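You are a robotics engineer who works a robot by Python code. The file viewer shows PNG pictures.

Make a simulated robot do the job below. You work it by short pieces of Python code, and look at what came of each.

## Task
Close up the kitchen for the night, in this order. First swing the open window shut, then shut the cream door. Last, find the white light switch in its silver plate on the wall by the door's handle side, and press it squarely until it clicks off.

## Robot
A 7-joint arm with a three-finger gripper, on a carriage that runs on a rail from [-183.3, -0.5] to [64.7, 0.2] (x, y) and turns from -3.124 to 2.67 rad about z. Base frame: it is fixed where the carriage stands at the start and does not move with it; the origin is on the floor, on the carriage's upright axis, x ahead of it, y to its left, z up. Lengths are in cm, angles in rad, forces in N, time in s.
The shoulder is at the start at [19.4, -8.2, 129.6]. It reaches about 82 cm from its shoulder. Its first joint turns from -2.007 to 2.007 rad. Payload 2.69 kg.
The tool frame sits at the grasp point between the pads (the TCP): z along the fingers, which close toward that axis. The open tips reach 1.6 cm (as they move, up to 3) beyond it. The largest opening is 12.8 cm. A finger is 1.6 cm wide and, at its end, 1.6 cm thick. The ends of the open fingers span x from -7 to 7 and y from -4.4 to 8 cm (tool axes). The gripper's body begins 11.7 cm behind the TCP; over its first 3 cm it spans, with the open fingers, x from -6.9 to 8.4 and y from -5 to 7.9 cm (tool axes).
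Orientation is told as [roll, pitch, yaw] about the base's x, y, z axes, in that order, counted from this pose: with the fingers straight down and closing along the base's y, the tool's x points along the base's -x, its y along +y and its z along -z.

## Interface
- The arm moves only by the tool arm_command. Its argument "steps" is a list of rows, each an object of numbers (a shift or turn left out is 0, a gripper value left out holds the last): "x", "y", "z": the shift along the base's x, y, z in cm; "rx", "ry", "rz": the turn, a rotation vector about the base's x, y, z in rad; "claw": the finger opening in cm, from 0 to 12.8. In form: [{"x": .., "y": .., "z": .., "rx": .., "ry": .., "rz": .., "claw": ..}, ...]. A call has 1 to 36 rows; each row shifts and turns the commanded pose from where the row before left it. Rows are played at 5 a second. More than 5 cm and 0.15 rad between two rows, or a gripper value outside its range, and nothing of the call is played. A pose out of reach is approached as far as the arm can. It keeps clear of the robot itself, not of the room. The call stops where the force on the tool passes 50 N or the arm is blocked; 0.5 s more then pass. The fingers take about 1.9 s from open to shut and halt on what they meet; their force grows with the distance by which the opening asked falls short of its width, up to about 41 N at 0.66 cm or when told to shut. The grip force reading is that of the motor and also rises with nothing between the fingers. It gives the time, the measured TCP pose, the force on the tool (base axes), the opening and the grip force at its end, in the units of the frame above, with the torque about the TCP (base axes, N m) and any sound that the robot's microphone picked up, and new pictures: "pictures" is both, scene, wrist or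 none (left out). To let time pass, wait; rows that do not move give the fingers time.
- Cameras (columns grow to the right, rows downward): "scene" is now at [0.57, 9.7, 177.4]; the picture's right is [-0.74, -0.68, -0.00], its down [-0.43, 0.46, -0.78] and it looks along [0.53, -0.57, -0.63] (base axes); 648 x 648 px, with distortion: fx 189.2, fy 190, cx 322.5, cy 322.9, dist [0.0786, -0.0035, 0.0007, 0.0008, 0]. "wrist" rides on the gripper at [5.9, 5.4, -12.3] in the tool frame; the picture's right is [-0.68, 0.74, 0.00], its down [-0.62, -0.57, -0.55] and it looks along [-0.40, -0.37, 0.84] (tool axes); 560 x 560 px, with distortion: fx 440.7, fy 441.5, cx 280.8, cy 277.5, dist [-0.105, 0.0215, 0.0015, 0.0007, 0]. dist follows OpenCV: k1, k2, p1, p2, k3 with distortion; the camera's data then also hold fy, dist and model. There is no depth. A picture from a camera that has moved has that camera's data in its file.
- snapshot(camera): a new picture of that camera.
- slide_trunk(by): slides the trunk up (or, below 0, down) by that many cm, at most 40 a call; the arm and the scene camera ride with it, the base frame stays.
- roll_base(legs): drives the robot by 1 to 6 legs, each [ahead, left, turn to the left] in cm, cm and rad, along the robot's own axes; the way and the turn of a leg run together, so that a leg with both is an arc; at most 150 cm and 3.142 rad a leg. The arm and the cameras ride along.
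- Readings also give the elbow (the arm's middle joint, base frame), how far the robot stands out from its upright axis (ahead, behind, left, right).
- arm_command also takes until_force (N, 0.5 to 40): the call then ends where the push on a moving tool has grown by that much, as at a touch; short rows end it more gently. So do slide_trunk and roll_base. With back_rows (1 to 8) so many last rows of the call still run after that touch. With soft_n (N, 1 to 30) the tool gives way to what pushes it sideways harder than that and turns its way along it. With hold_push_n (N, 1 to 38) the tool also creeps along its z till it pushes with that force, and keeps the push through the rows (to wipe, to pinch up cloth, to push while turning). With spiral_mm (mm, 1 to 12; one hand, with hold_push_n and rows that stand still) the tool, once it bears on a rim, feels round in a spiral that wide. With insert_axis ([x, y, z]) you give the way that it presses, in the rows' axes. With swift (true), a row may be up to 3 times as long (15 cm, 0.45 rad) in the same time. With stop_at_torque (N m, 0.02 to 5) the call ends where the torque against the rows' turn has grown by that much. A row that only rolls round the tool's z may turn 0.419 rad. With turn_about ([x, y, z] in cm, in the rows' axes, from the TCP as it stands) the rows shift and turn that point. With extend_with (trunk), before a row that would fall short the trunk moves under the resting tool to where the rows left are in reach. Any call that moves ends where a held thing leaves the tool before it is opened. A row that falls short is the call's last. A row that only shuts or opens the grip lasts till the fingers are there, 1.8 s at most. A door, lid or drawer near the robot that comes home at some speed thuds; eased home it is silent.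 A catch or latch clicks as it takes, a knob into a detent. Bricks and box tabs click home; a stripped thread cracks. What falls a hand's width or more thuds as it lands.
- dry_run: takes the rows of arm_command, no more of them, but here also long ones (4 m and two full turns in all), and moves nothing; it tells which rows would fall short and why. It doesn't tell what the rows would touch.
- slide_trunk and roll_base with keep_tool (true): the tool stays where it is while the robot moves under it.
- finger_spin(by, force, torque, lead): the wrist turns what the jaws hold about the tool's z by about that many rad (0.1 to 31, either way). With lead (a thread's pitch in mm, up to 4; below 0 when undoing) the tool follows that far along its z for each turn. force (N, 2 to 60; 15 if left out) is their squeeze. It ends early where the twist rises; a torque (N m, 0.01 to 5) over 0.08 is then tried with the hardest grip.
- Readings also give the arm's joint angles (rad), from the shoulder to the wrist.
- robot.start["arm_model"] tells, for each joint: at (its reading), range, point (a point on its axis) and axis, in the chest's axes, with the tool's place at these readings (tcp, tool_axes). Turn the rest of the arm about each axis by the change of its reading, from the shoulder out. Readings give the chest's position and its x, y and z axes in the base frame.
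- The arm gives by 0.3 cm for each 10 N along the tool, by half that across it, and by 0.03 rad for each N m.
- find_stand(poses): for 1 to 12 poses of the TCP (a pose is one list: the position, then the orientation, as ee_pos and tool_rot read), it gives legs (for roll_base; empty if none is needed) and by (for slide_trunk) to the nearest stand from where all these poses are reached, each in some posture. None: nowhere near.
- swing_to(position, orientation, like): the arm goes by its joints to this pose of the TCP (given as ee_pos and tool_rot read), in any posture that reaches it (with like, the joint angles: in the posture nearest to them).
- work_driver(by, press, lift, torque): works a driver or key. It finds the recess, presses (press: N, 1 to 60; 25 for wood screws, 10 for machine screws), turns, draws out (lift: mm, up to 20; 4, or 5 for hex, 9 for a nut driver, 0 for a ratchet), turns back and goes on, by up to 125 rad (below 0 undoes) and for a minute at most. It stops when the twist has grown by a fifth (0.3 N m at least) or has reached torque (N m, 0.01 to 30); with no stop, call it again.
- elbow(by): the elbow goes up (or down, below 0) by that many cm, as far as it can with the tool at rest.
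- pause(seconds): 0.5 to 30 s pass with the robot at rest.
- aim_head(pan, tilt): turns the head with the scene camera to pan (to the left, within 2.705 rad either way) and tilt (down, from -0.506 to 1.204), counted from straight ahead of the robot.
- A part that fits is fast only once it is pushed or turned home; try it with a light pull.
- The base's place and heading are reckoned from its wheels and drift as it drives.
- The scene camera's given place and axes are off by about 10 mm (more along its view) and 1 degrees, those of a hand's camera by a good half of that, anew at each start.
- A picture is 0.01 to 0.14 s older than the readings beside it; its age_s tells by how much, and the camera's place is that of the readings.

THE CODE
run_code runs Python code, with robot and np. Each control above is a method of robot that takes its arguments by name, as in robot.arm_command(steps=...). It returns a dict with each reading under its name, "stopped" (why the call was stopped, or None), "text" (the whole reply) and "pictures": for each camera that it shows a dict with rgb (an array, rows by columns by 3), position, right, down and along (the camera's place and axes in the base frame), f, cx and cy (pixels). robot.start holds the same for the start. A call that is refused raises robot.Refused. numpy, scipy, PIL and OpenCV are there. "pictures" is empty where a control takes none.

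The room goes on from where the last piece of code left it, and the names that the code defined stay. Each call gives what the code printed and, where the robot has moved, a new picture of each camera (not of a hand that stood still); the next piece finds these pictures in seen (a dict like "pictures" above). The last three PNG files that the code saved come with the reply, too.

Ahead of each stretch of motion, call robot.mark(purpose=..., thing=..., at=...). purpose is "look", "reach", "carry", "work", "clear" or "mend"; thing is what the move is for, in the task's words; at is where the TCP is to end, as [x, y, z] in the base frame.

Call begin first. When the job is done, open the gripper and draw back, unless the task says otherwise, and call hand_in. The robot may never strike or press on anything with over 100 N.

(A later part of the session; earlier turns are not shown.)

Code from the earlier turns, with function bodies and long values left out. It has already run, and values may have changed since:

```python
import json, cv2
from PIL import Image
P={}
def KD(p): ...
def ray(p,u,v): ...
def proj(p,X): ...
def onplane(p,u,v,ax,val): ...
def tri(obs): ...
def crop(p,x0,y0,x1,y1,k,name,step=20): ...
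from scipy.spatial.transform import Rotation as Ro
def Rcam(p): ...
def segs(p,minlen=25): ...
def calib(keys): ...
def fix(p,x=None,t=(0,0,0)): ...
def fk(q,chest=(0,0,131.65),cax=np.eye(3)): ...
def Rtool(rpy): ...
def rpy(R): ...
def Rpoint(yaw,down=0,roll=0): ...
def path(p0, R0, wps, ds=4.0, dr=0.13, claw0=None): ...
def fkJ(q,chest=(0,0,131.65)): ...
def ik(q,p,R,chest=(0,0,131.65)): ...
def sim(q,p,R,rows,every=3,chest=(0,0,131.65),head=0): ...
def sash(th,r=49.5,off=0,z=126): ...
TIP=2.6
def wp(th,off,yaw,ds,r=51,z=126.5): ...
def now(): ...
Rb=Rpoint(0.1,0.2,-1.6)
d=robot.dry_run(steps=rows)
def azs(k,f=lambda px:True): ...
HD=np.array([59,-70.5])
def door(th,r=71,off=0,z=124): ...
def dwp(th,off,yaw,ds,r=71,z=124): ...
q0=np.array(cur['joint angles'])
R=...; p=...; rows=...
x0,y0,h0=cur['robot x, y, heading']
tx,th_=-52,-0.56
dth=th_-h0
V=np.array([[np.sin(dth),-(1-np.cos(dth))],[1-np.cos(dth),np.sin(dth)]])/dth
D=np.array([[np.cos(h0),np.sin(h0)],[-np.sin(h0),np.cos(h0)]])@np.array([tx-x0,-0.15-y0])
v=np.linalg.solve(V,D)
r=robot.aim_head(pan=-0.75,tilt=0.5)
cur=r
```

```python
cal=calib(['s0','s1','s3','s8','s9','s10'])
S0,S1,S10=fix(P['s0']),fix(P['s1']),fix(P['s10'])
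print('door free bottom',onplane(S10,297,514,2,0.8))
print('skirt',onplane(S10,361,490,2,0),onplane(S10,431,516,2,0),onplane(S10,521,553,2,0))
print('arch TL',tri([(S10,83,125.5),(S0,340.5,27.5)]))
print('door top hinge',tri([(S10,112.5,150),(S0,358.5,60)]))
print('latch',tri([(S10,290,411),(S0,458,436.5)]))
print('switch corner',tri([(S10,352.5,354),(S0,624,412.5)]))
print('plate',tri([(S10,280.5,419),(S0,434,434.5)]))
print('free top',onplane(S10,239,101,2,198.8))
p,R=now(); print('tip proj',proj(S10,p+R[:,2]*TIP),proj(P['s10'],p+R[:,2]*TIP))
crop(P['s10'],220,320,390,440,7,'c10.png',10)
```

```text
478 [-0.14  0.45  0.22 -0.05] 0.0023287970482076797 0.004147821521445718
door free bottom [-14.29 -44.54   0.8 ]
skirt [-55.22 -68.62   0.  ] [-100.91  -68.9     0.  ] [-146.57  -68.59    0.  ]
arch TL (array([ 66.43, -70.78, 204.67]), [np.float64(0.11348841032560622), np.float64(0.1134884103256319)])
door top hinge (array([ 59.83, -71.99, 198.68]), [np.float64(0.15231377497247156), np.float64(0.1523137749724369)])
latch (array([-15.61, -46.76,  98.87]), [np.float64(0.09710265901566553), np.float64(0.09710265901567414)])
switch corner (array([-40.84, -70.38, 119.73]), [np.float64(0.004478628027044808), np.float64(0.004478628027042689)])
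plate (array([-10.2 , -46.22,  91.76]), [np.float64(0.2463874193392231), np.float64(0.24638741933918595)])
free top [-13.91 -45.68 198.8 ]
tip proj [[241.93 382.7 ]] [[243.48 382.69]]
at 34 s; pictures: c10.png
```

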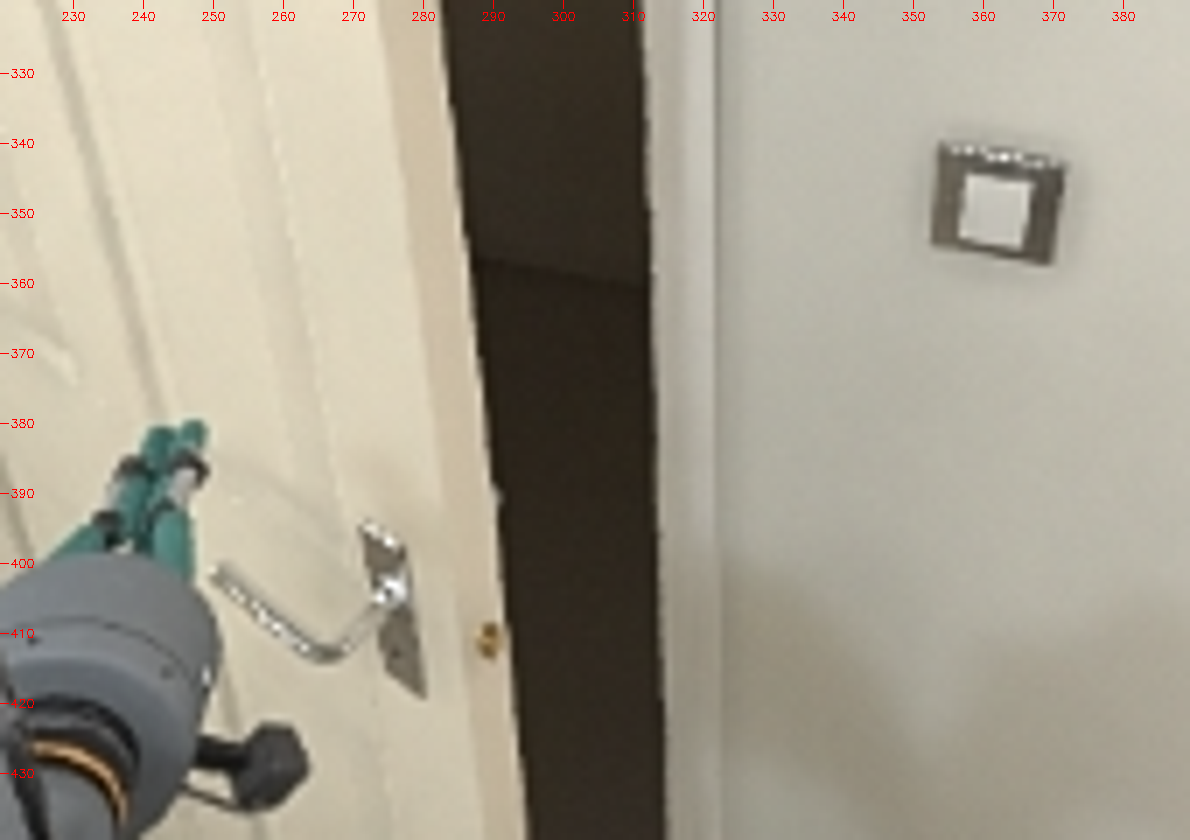

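```python
HD=np.array([59.5,-71.3])
p,R=now()
kw=dict(r=72,z=122)
w=[dwp(0.344,3,-1.45,2.5,**kw),dwp(0.32,0,-1.48,0.65,**kw),dwp(0.24,0,-1.5,1.2,**kw),dwp(0.14,0,-1.53,1.2,**kw),dwp(0.07,0,-1.56,0.7,**kw)]
rows=path(p,R,w,dr=0.1); print(len(rows))
d=robot.dry_run(steps=rows); print(d['text']); assert 'every row' in d['text']
robot.mark(purpose="work",thing="cream door",at=dwp(0,0,-1.56,1,**kw)[0].tolist())
r=robot.arm_command(steps=rows,pictures='both'); print(r['text']); cur=r; P['s11']=r['pictures']['scene']
crop(P['s11'],220,300,390,440,7,'c11.png',10)
```

```text
30
every row is in reach
time_s: 41.4
ee_pos: [-12.19, -63.73, 122.5]
tool_rot: [-1.371, 0.03, 0.018]
ft_force: [-0.6, 0.0, -0.2]
wrist_torque: [-0.01, 0.01, -0.02]
opening: 0.24
gripper_force: 40.2
joint angles: [-0.784, 1.312, 0.956, 1.585, 0.913, -1.004, -1.686]
elbow: [-20.17, -22.38, 145.11]
joints allow a turn about the tool's z of: [6.109, -1.396]
trunk travel left (down, up): [-93.3, 5.7]
robot x, y, heading: [-52.34, -0.49, -0.548]
stands out: [124.2, 135.7, 82.8, 89.8]
chest position: [-52.62, -0.22, 131.6]
chest axes: [[0.8536, -0.5209, 0.0], [0.5209, 0.8536, 0.0], [0.0, 0.0, 1.0]]
head pan, tilt: [-0.75, 0.497]
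at 41 s; pictures: scene, wrist, c11.png
```

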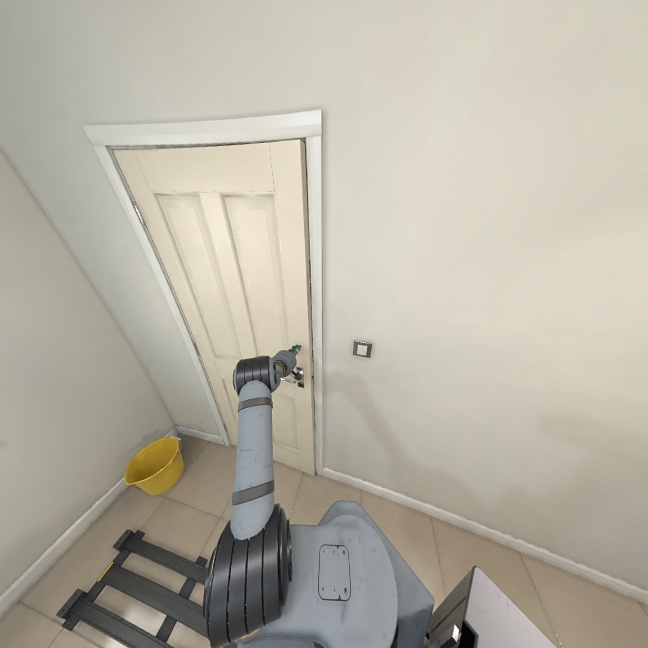

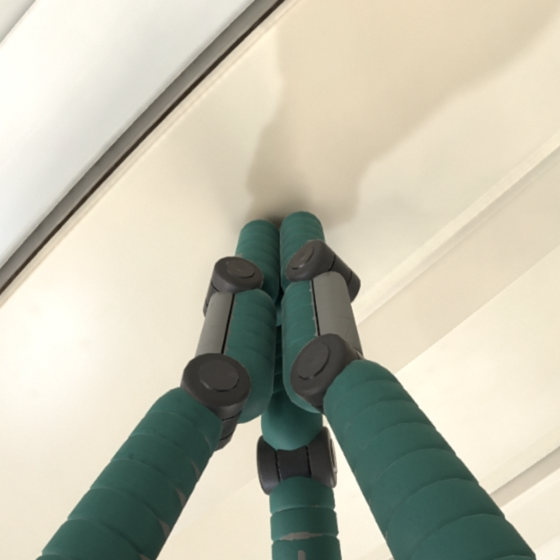

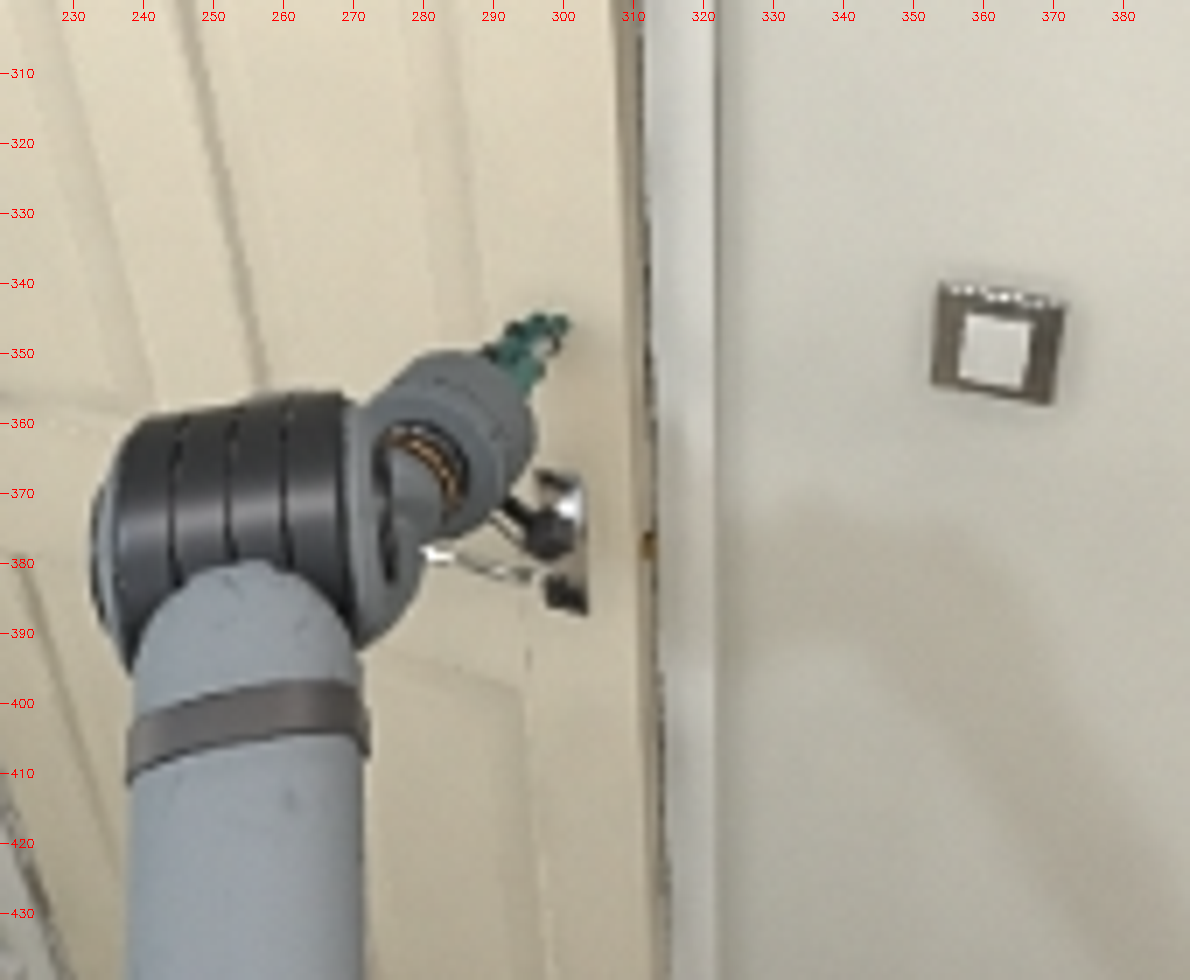

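```python
rows=[dict(y=-0.4,x=-0.02) for _ in range(6)]+[dict(y=-0.25) for _ in range(22)]
r=robot.arm_command(steps=rows,until_force=22,pictures='both'); print(r['text']); cur=r; P['s12']=r['pictures']['scene']; P['w12']=r['pictures']['wrist']
crop(P['s12'],70,100,390,490,3,'c12.png',20)
```

```text
time_s: 44.1
ee_pos: [-12.41, -65.58, 122.52]
tool_rot: [-1.377, 0.03, 0.017]
ft_force: [-1.8, 7.8, 1.7]
wrist_torque: [-0.05, 0.02, -0.08]
opening: 0.24
gripper_force: 41.0
joint angles: [-0.717, 1.264, 0.984, 1.527, 0.899, -0.97, -1.712]
elbow: [-20.18, -23.46, 144.54]
joints allow a turn about the tool's z of: [6.109, -1.396]
trunk travel left (down, up): [-93.3, 5.7]
robot x, y, heading: [-52.33, -0.49, -0.548]
stands out: [124.1, 135.7, 82.8, 89.8]
chest position: [-52.61, 0.05, 131.56]
chest axes: [[0.8535, -0.5211, 0.0012], [0.5212, 0.8535, -0.0015], [-0.0003, 0.0019, 1.0]]
head pan, tilt: [-0.75, 0.497]
stopped in row 11: the force on the tool changed by as much as was asked; the commanded pose now lies on the row's line, as far along as the tool got
at 44 s; pictures: scene, wrist, c12.png
```

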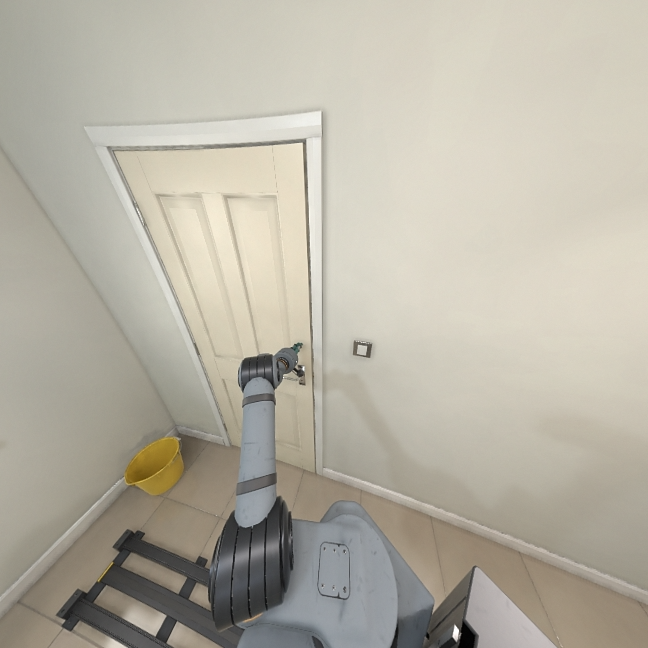

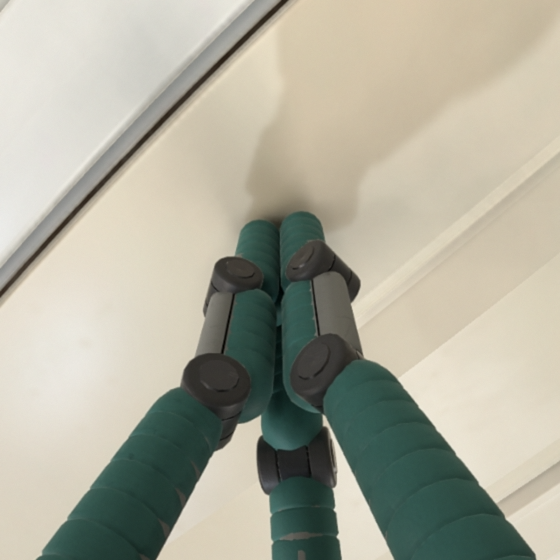

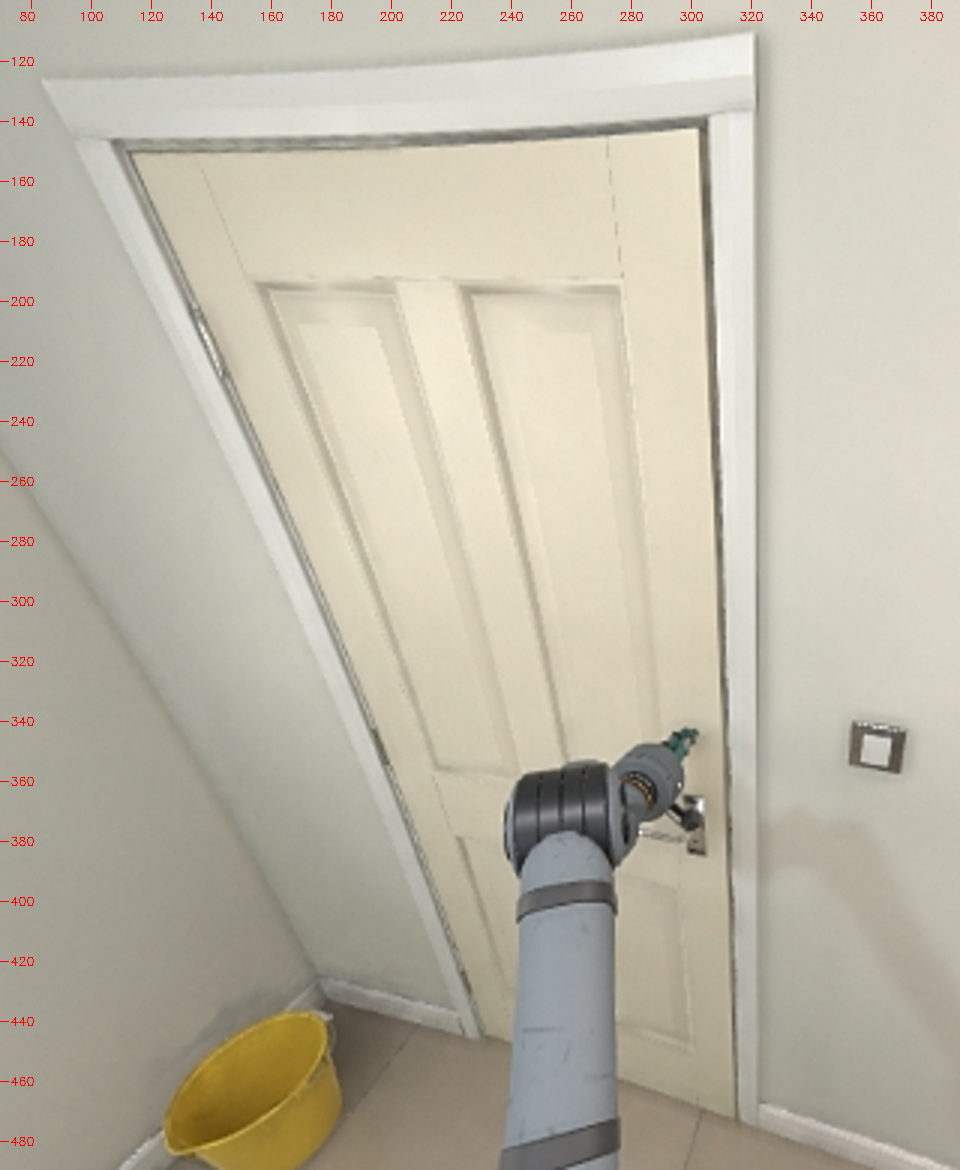

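```python
print(r.keys())
def azx(k,f=lambda px:True):
    p_=fix(P[k]);R_=Rcam(p_);print(k)
    for n,ang,px in segs(p_,20):
        N=R_@n
        if f(px) and abs(N[2])>0.2 and ang>0.1:
            d=np.cross(N,[0,0,1]); d*=-np.sign(d[0]); az=np.degrees(np.arctan2(d[1],-d[0]))
            if abs(az)<8: print('  ',np.round(px),round(ang,2),round(az,2))
azx('s11');azx('s12')
crop(P['s12'],280,125,330,175,16,'t12.png',10)
crop(P['s12'],270,440,340,490,14,'b12.png',10)
crop(P['w12'],0,0,320,320,3,'w12.png',20)
```

```text
dict_keys(['stopped', 'text', 'time_s', 'ee_pos', 'tool_rot', 'ft_force', 'wrist_torque', 'opening', 'gripper_force', 'joint angles', 'elbow', "joints allow a turn about the tool's z of", 'trunk travel left (down, up)', 'robot x, y, heading', 'stands out', 'chest position', 'chest axes', 'head pan, tilt', 'stopped in row 11', 'pictures'])
s11
   [126.  54.  62.  62.] 0.14 -6.9
   [300. 150. 135. 168.] 0.54 3.27
   [127. 164. 310. 147.] 0.59 0.57
   [454. 501. 325. 461.] 0.46 0.1
   [193. 428. 226. 438.] 0.13 -0.13
   [320. 125. 113. 150.] 0.63 0.36
   [274. 453. 313. 468.] 0.18 2.93
   [586. 541. 494. 513.] 0.18 0.35
   [382. 487. 413. 497.] 0.11 -0.03
   [389. 483. 536. 529.] 0.4 0.06
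   [325. 464. 353. 472.] 0.12 -0.14
   [290. 139. 319. 136.] 0.11 -0.28
s12
   [191.  47.  62.  62.] 0.3 -7.54
   [301. 152. 209. 161.] 0.34 1.87
   [129. 165. 311. 148.] 0.58 0.06
   [198. 163. 141. 168.] 0.17 1.38
   [510. 518. 326. 462.] 0.57 0.16
   [192. 428. 226. 438.] 0.14 -0.09
   [320. 126. 114. 150.] 0.63 0.38
   [277. 453. 313. 465.] 0.16 1.4
   [325. 464. 413. 491.] 0.34 0.09
   [415. 491. 585. 544.] 0.39 0.08
   [291. 140. 319. 137.] 0.1 -0.39
at 44 s; pictures: t12.png, b12.png, w12.png
```

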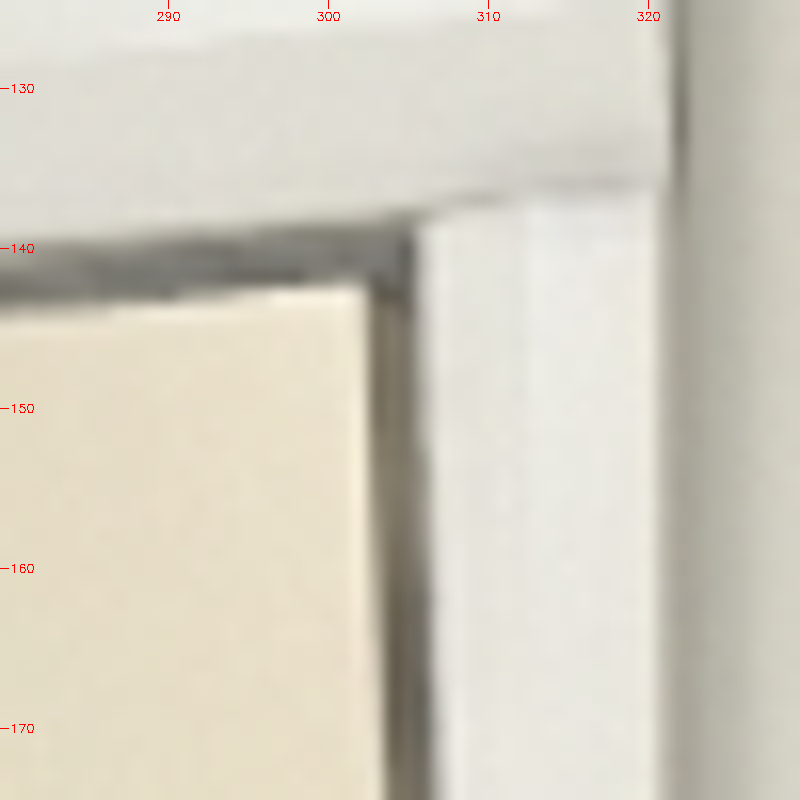

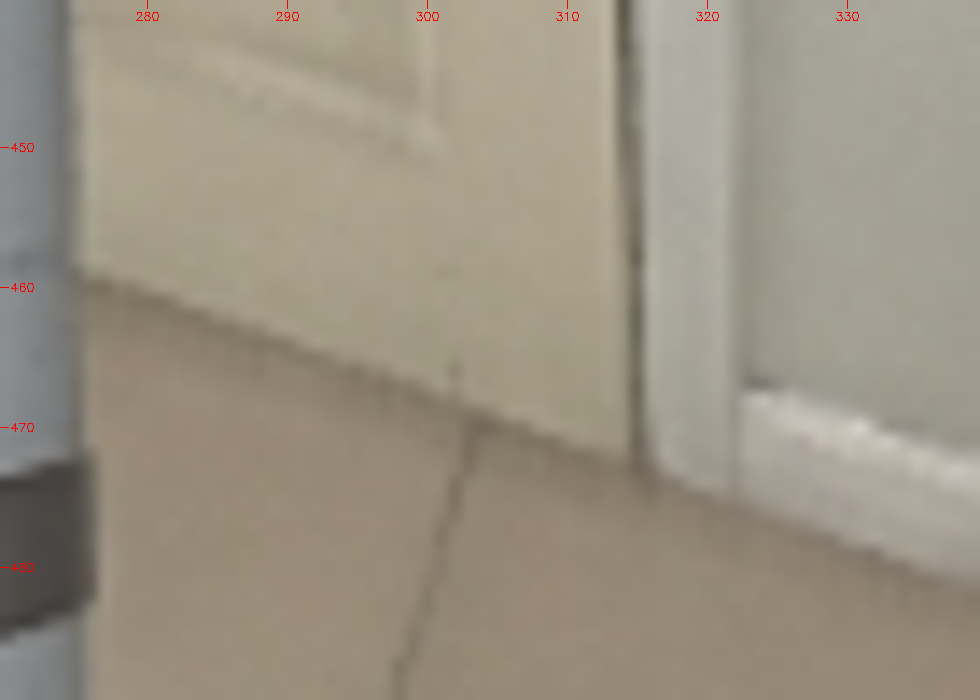

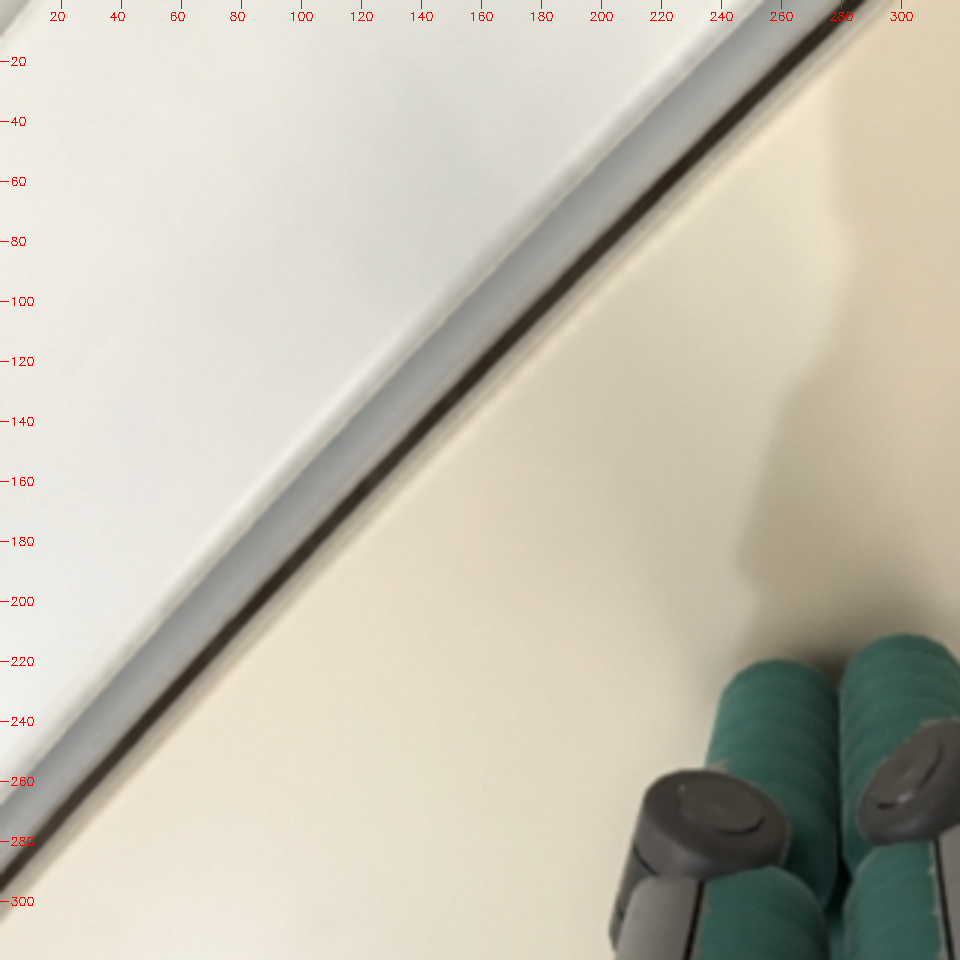

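```python
rows=[dict(y=-0.3) for _ in range(16)]
r=robot.arm_command(steps=rows,until_force=30,pictures='both'); print(r['text']); cur=r; P['s13']=r['pictures']['scene']; P['w13']=r['pictures']['wrist']
azx('s13')
```

```text
time_s: 46.5
ee_pos: [-12.31, -66.4, 122.26]
tool_rot: [-1.376, 0.03, 0.004]
ft_force: [-2.6, 11.3, 6.0]
wrist_torque: [-0.26, 0.0, -0.15]
opening: 0.24
gripper_force: 40.4
joint angles: [-0.684, 1.225, 0.997, 1.499, 0.925, -0.962, -1.74]
elbow: [-19.81, -24.3, 144.2]
joints allow a turn about the tool's z of: [6.109, -1.396]
trunk travel left (down, up): [-93.3, 5.7]
robot x, y, heading: [-52.33, -0.49, -0.548]
stands out: [124.1, 135.7, 82.8, 89.8]
chest position: [-52.61, 0.01, 131.58]
chest axes: [[0.8534, -0.5212, 0.0018], [0.5212, 0.8534, -0.0017], [-0.0007, 0.0024, 1.0]]
head pan, tilt: [-0.75, 0.497]
stopped in row 9: the force on the tool changed by as much as was asked; the commanded pose now lies on the row's line, as far along as the tool got
s13
   [210.  45.  62.  61.] 0.35 -7.86
   [303. 153. 136. 169.] 0.55 1.59
   [135. 164. 260. 153.] 0.4 0.26
   [270. 152. 306. 149.] 0.14 1.33
   [510. 518. 326. 462.] 0.57 0.2
   [320. 126. 114. 151.] 0.63 0.35
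   [277. 453. 313. 464.] 0.16 0.99
   [586. 541. 511. 518.] 0.14 0.23
   [141. 167. 180. 164.] 0.11 -0.55
   [344. 475. 375. 485.] 0.12 0.04
   [333. 466. 401. 487.] 0.26 0.13
   [400. 487. 585. 544.] 0.44 0.06
   [291. 140. 319. 137.] 0.1 -0.21
at 46 s; pictures: scene, wrist
```

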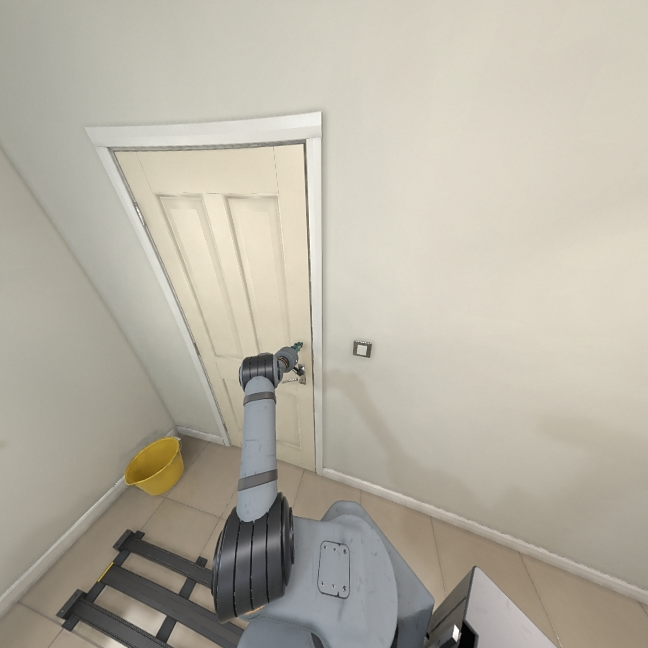

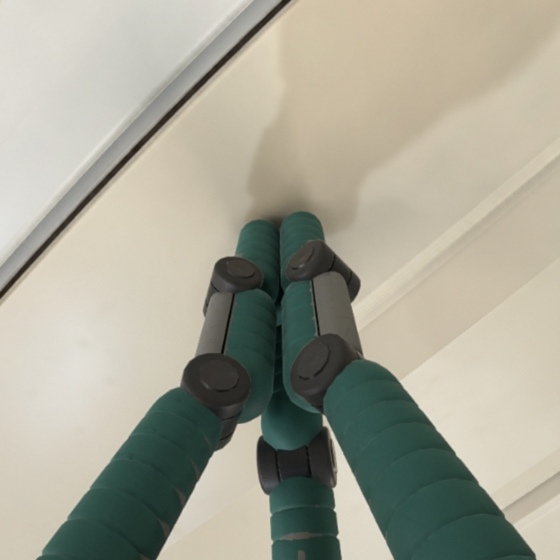

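```python
rows=[dict(y=-0.3) for _ in range(16)]
r=robot.arm_command(steps=rows,until_force=34,pictures='both'); print(r['text']); cur=r; P['s14']=r['pictures']['scene']; P['w14']=r['pictures']['wrist']
azx('s14')
Image.fromarray(np.concatenate([P[k]['rgb'][:320,:330] for k in('w12','w13','w14')],1)).resize((1980,640),Image.BICUBIC).save('cmp.png')
```

```text
time_s: 48.7
ee_pos: [-12.09, -67.36, 121.74]
tool_rot: [-1.363, 0.032, 0.005]
ft_force: [-4.3, 29.2, 7.2]
wrist_torque: [-0.56, -0.08, -0.14]
opening: 0.24
gripper_force: 40.5
joint angles: [-0.66, 1.201, 1.007, 1.482, 0.93, -0.948, -1.752]
elbow: [-19.59, -24.71, 144.05]
joints allow a turn about the tool's z of: [6.283, -1.396]
trunk travel left (down, up): [-93.3, 5.7]
robot x, y, heading: [-52.33, -0.5, -0.548]
stands out: [124.1, 135.7, 82.8, 89.8]
chest position: [-52.6, -0.26, 131.47]
chest axes: [[0.8533, -0.5215, -0.0009], [0.5215, 0.8533, 0.0012], [0.0002, -0.0015, 1.0]]
head pan, tilt: [-0.75, 0.497]
heard: click, thud
stopped in row 8: the force on the tool changed by as much as was asked; the commanded pose now lies on the row's line, as far along as the tool got
s14
   [192.  47.  62.  62.] 0.3 -7.52
   [303. 153. 135. 168.] 0.55 0.69
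   [126. 164. 227. 154.] 0.31 0.46
   [132. 166. 225. 158.] 0.28 0.42
   [474. 507. 360. 472.] 0.37 0.23
   [319. 124. 111. 149.] 0.63 0.39
   [359. 472. 325. 462.] 0.14 -0.37
   [279. 452. 315. 463.] 0.16 0.21
   [546. 528. 475. 507.] 0.16 0.1
   [226. 432. 199. 424.] 0.11 0.04
   [354. 473. 396. 486.] 0.16 -0.06
   [415. 492. 450. 502.] 0.11 -0.09
   [451. 502. 586. 543.] 0.29 0.06
   [292. 138. 319. 135.] 0.1 0.61
at 49 s; pictures: scene, wrist, cmp.png
```

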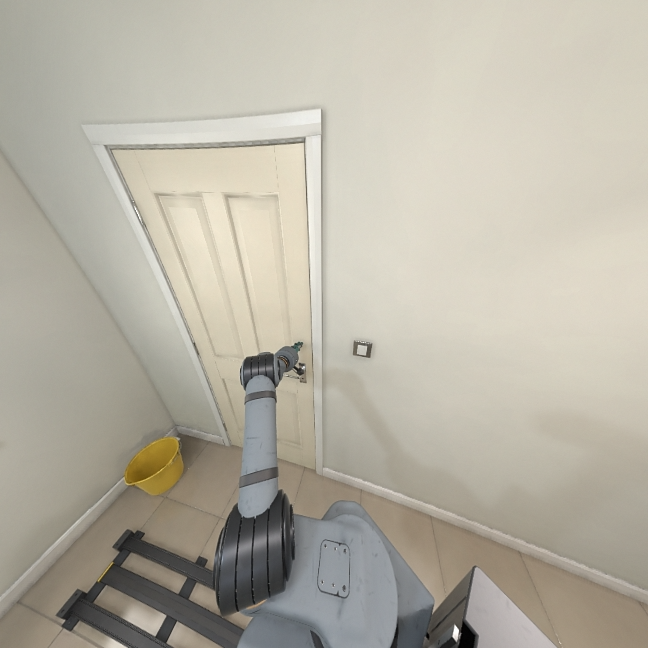

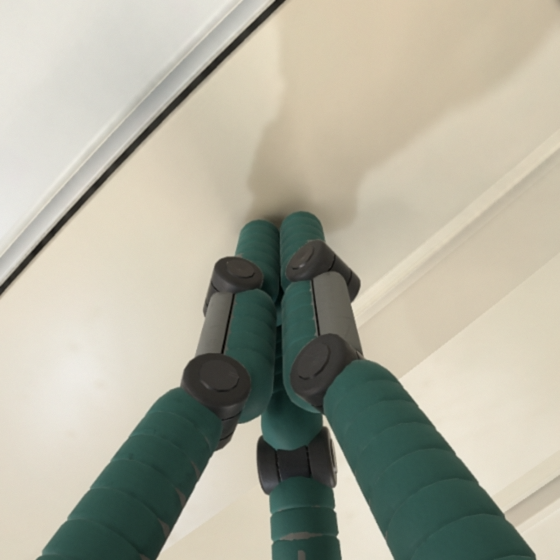

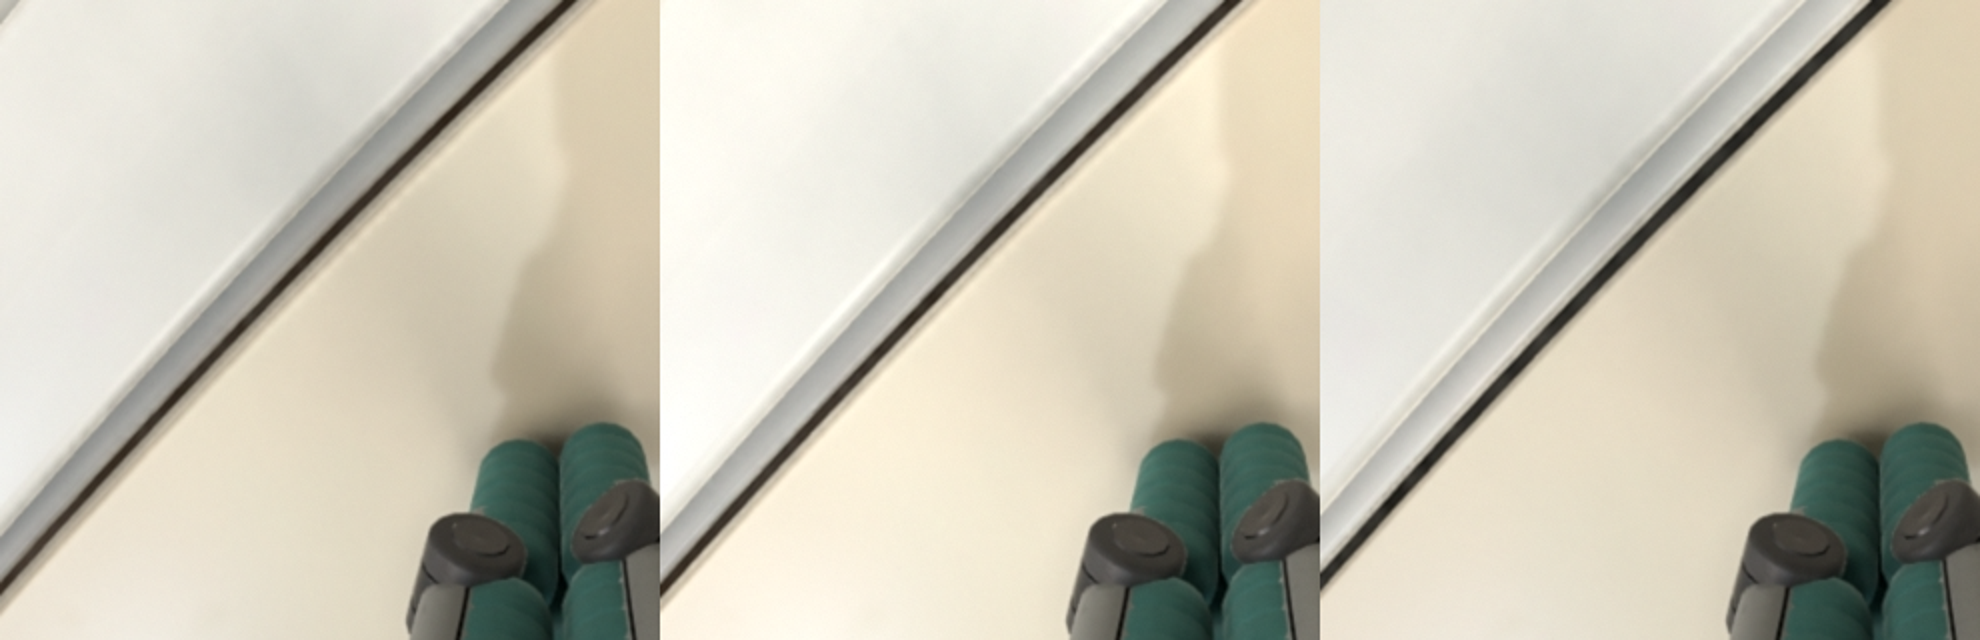

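```python
SW=onplane(S10,361.5,349.7,1,-69); print(SW)
p,R=now(); Rs=Rpoint(-np.pi/2,0,-np.pi/2)
tgt=np.array([SW[0]+0.4,-59.5,SW[2]-0.3])
rows=path(p,R,[(p+[0,3,0.3],R,0,1.5),((-17,-60.5,122.8),Rpoint(-1.57,0.17,-1.6),0,3),(tgt,Rs,0,3.5)])
d=robot.dry_run(steps=rows); print(len(rows),d['text']); assert 'every row' in d['text']
robot.mark(purpose="reach",thing="light switch",at=tgt.tolist())
r=robot.arm_command(steps=rows,pictures='both'); print(r['text']); cur=r; P['s15']=r['pictures']['scene']; P['w15']=r['pictures']['wrist']
azx('s15')
crop(P['w15'],0,0,400,400,3,'w15.png',20)
```

```text
[-44.97 -69.   124.19]
12 every row is in reach
time_s: 52.3
ee_pos: [-44.63, -59.41, 123.91]
tool_rot: [-1.573, 0.003, 0.005]
ft_force: [-0.4, 0.3, 0.3]
wrist_torque: [0.01, -0.03, -0.01]
opening: 0.24
gripper_force: 41.0
joint angles: [-0.661, 2.093, 0.916, 2.042, 0.093, -1.688, -0.988]
elbow: [-41.88, -24.54, 146.14]
joints allow a turn about the tool's z of: [4.014, -1.92]
trunk travel left (down, up): [-93.3, 5.7]
robot x, y, heading: [-52.34, -0.49, -0.548]
stands out: [124.2, 135.7, 82.8, 89.8]
chest position: [-52.57, -0.23, 131.41]
chest axes: [[0.8536, -0.5209, -0.0001], [0.5209, 0.8536, 0.0002], [-0.0001, -0.0002, 1.0]]
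head pan, tilt: [-0.75, 0.497]
s15
   [201.  46.  62.  61.] 0.33 -7.69
   [303. 153. 135. 168.] 0.55 0.64
   [126. 164. 204. 156.] 0.23 0.5
   [278. 150. 305. 147.] 0.11 1.24
   [237. 153. 266. 151.] 0.11 -0.37
   [140. 165. 266. 154.] 0.41 0.47
   [278. 153. 304. 151.] 0.1 0.32
   [235. 438. 281. 453.] 0.2 0.03
   [485. 510. 333. 464.] 0.5 0.18
   [566. 535. 486. 510.] 0.17 0.27
   [319. 124. 112. 149.] 0.63 0.34
   [224. 431. 194. 422.] 0.12 -0.15
   [324. 463. 585. 544.] 0.69 0.07
   [290. 139. 319. 135.] 0.11 1.41
at 52 s; pictures: scene, wrist, w15.png
```

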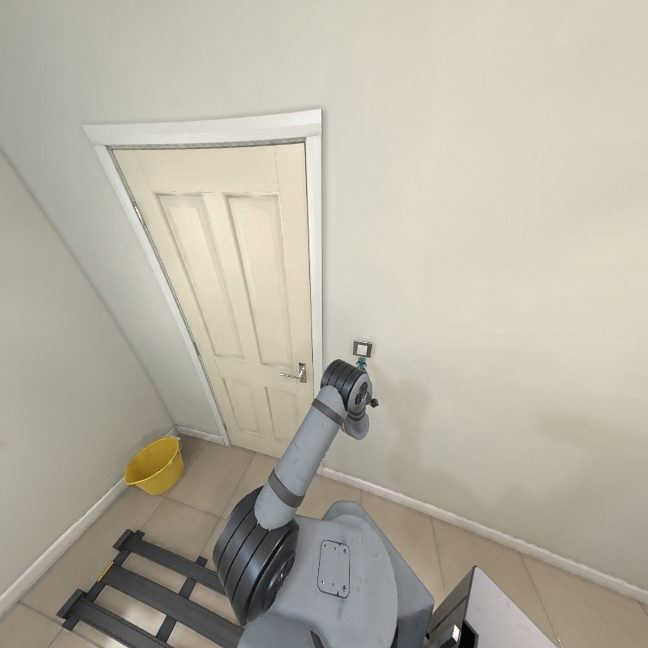

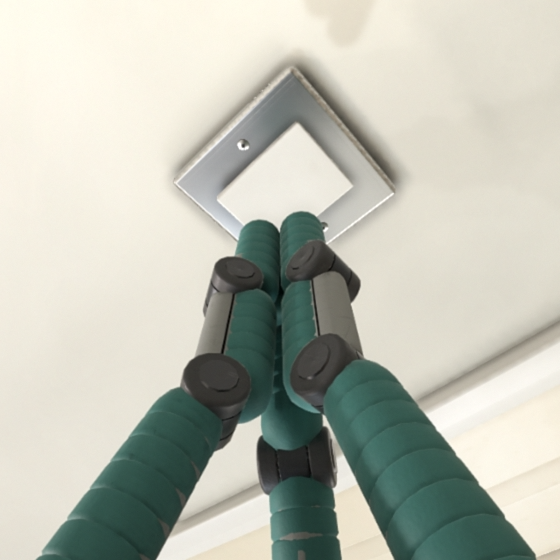

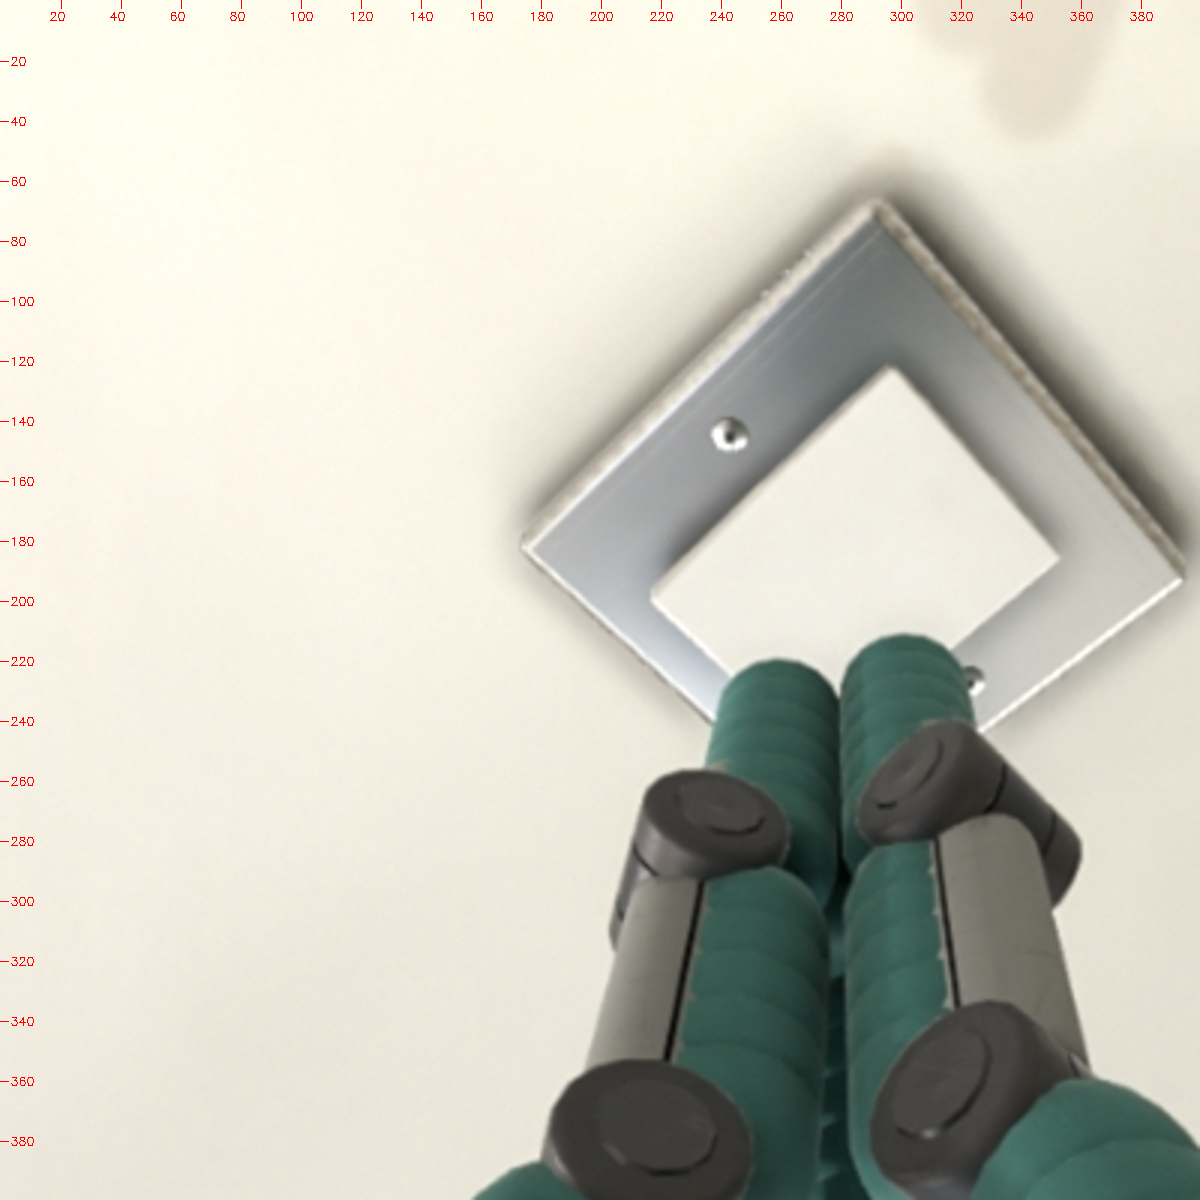

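```python
W=P['w15']
def rect(p,y,name,c=(-45,124),h=6,k=80):
    n=int(2*h*k); u,v=np.meshgrid(np.arange(n),np.arange(n))
    X=np.stack([c[0]+h-u/k,np.full(u.shape,y),c[1]+h-v/k],-1).reshape(-1,3)
    uv=proj(p,X).reshape(n,n,2).astype(np.float32)
    im=cv2.remap(p['rgb'],uv[...,0],uv[...,1],cv2.INTER_CUBIC); Image.fromarray(im).save(name); return im
im=rect(W,-69.3,'r15.png')
g=np.clip((im.astype(float)-190)*255/60,0,255).astype(np.uint8); Image.fromarray(g).save('r15c.png')
for n,uv in dict(plate_br=(291.5,71),plate_tr=(175.5,182),plate_bl=(393,193),screwR=(243,144.5),screwL=(323,227),rk_br=(296.5,123),rk_tr=(216.7,199),rk_bl=(353,186)).items(): print(n,onplane(W,*uv,1,-69.3))
S15=fix(P['s15'])
print(tri([(W,291.5,71),(S10,369.7,357.3)]),tri([(W,393,193),(S10,352.5,354.3)]))
print(W['position'])
```

```text
plate_br [-48.15 -69.3  120.19]
plate_tr [-48.2  -69.3  128.41]
plate_bl [-39.87 -69.3  120.21]
screwR [-47.18 -69.3  124.35]
screwL [-40.82 -69.3  124.34]
rk_br [-46.16 -69.3  121.63]
rk_tr [-46.02 -69.3  127.51]
rk_bl [-41.64 -69.3  121.59]
(array([-48.69, -69.17, 120.28]), [np.float64(0.5235985962965215), np.float64(0.5235985962965248)]) (array([-40.55, -68.88, 120.36]), [np.float64(0.47009986964077627), np.float64(0.47009986964076567)])
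[-50.81 -47.17 118.5 ]
at 52 s; pictures: r15.png, r15c.png
```

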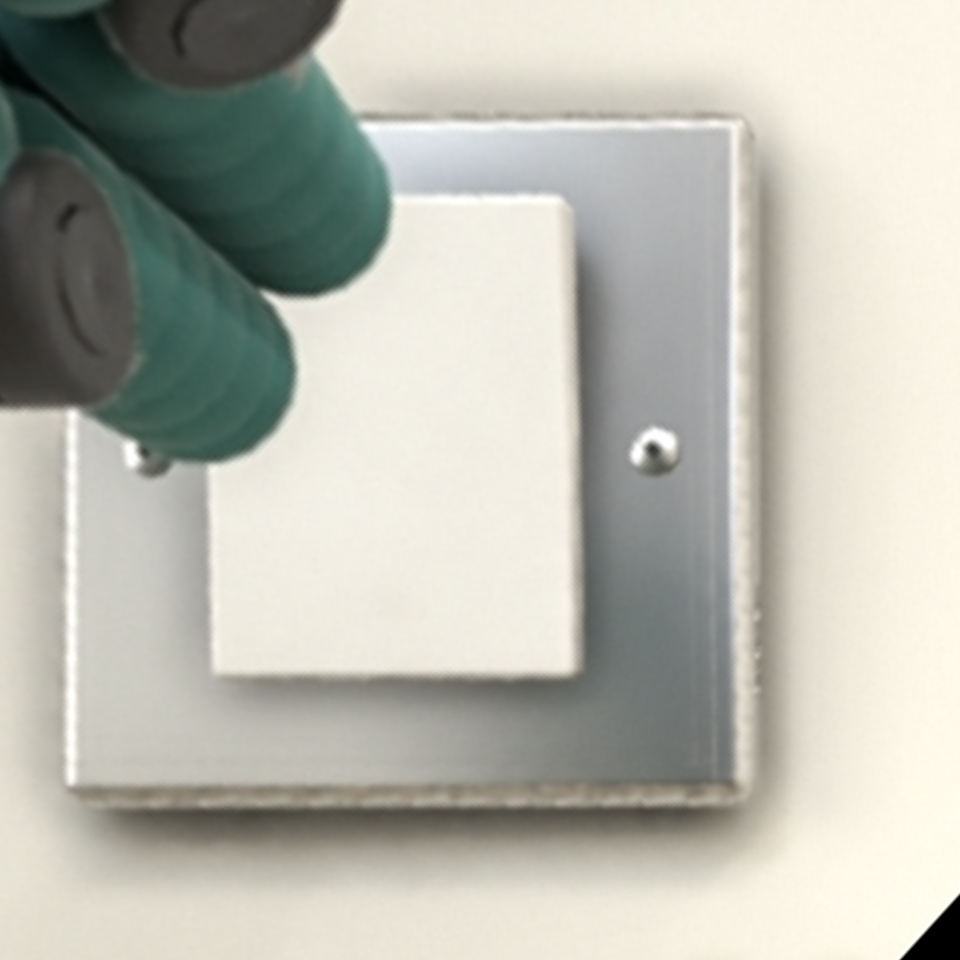

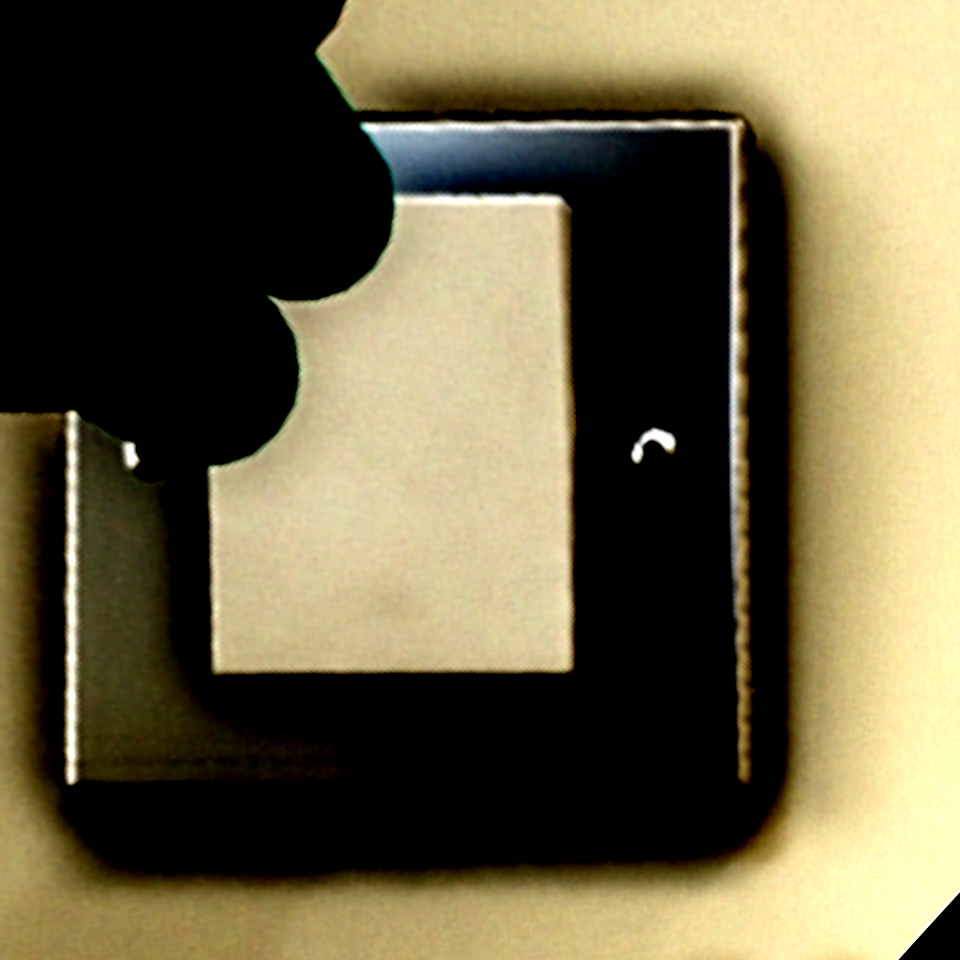

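```python
p,R=now()
pre=np.array([-44.1,-64.0,126.0])
rows=path(p,Rs,[(pre,Rs,0,1.5)])
robot.mark(purpose="reach",thing="light switch",at=pre.tolist())
r=robot.arm_command(steps=rows,pictures='wrist'); print(r['text']); cur=r; P['w16']=r['pictures']['wrist']
assert r['stopped'] is None and np.linalg.norm(r['ft_force'])<2.5 and np.linalg.norm(np.array(r['ee_pos'])-pre)<0.4
robot.mark(purpose="work",thing="light switch",at=[-44.1,-66.3,126.0])
r=robot.arm_command(steps=[dict(y=-0.2) for _ in range(20)],until_force=9,pictures='both'); print(r['text']); cur=r; P['w17']=r['pictures']['wrist']; P['s17']=r['pictures']['scene']
Image.fromarray(np.concatenate([rect(P['w16'],-69.3,'a.png',c=(-44,124.3),k=60),rect(P['w17'],-69.3,'a.png',c=(-44,124.3),k=60)],1)).save('a.png')
```

```text
time_s: 54.2
ee_pos: [-44.26, -64.16, 126.09]
tool_rot: [-1.573, 0.003, 0.005]
ft_force: [0.4, -0.7, 0.6]
wrist_torque: [-0.03, -0.01, 0.0]
opening: 0.24
gripper_force: 40.6
joint angles: [-0.569, 1.955, 0.881, 1.927, 0.049, -1.499, -1.012]
elbow: [-40.52, -25.96, 147.11]
joints allow a turn about the tool's z of: [4.014, -1.92]
trunk travel left (down, up): [-93.3, 5.7]
robot x, y, heading: [-52.34, -0.49, -0.548]
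stands out: [124.2, 135.7, 82.8, 89.8]
chest position: [-52.57, -0.19, 131.41]
chest axes: [[0.8536, -0.5209, 0.0001], [0.5209, 0.8536, -0.0001], [0.0, 0.0001, 1.0]]
head pan, tilt: [-0.75, 0.497]
time_s: 57.2
ee_pos: [-44.16, -65.77, 126.36]
tool_rot: [-1.57, 0.0, 0.004]
ft_force: [-0.2, 4.0, 1.3]
wrist_torque: [0.03, -0.02, 0.0]
opening: 0.24
gripper_force: 41.2
joint angles: [-0.527, 1.899, 0.897, 1.871, 0.038, -1.443, -1.023]
elbow: [-40.17, -26.7, 146.8]
joints allow a turn about the tool's z of: [4.014, -1.92]
trunk travel left (down, up): [-93.2, 5.8]
robot x, y, heading: [-52.34, -0.49, -0.548]
stands out: [124.2, 135.7, 82.8, 89.8]
chest position: [-52.54, -0.15, 131.52]
chest axes: [[0.8536, -0.5209, 0.0006], [0.5209, 0.8536, -0.0007], [-0.0001, 0.0009, 1.0]]
head pan, tilt: [-0.75, 0.497]
heard: click
stopped in row 12: the force on the tool changed by as much as was asked; the commanded pose now lies on the row's line, as far along as the tool got
at 57 s; pictures: scene, wrist, a.png
```

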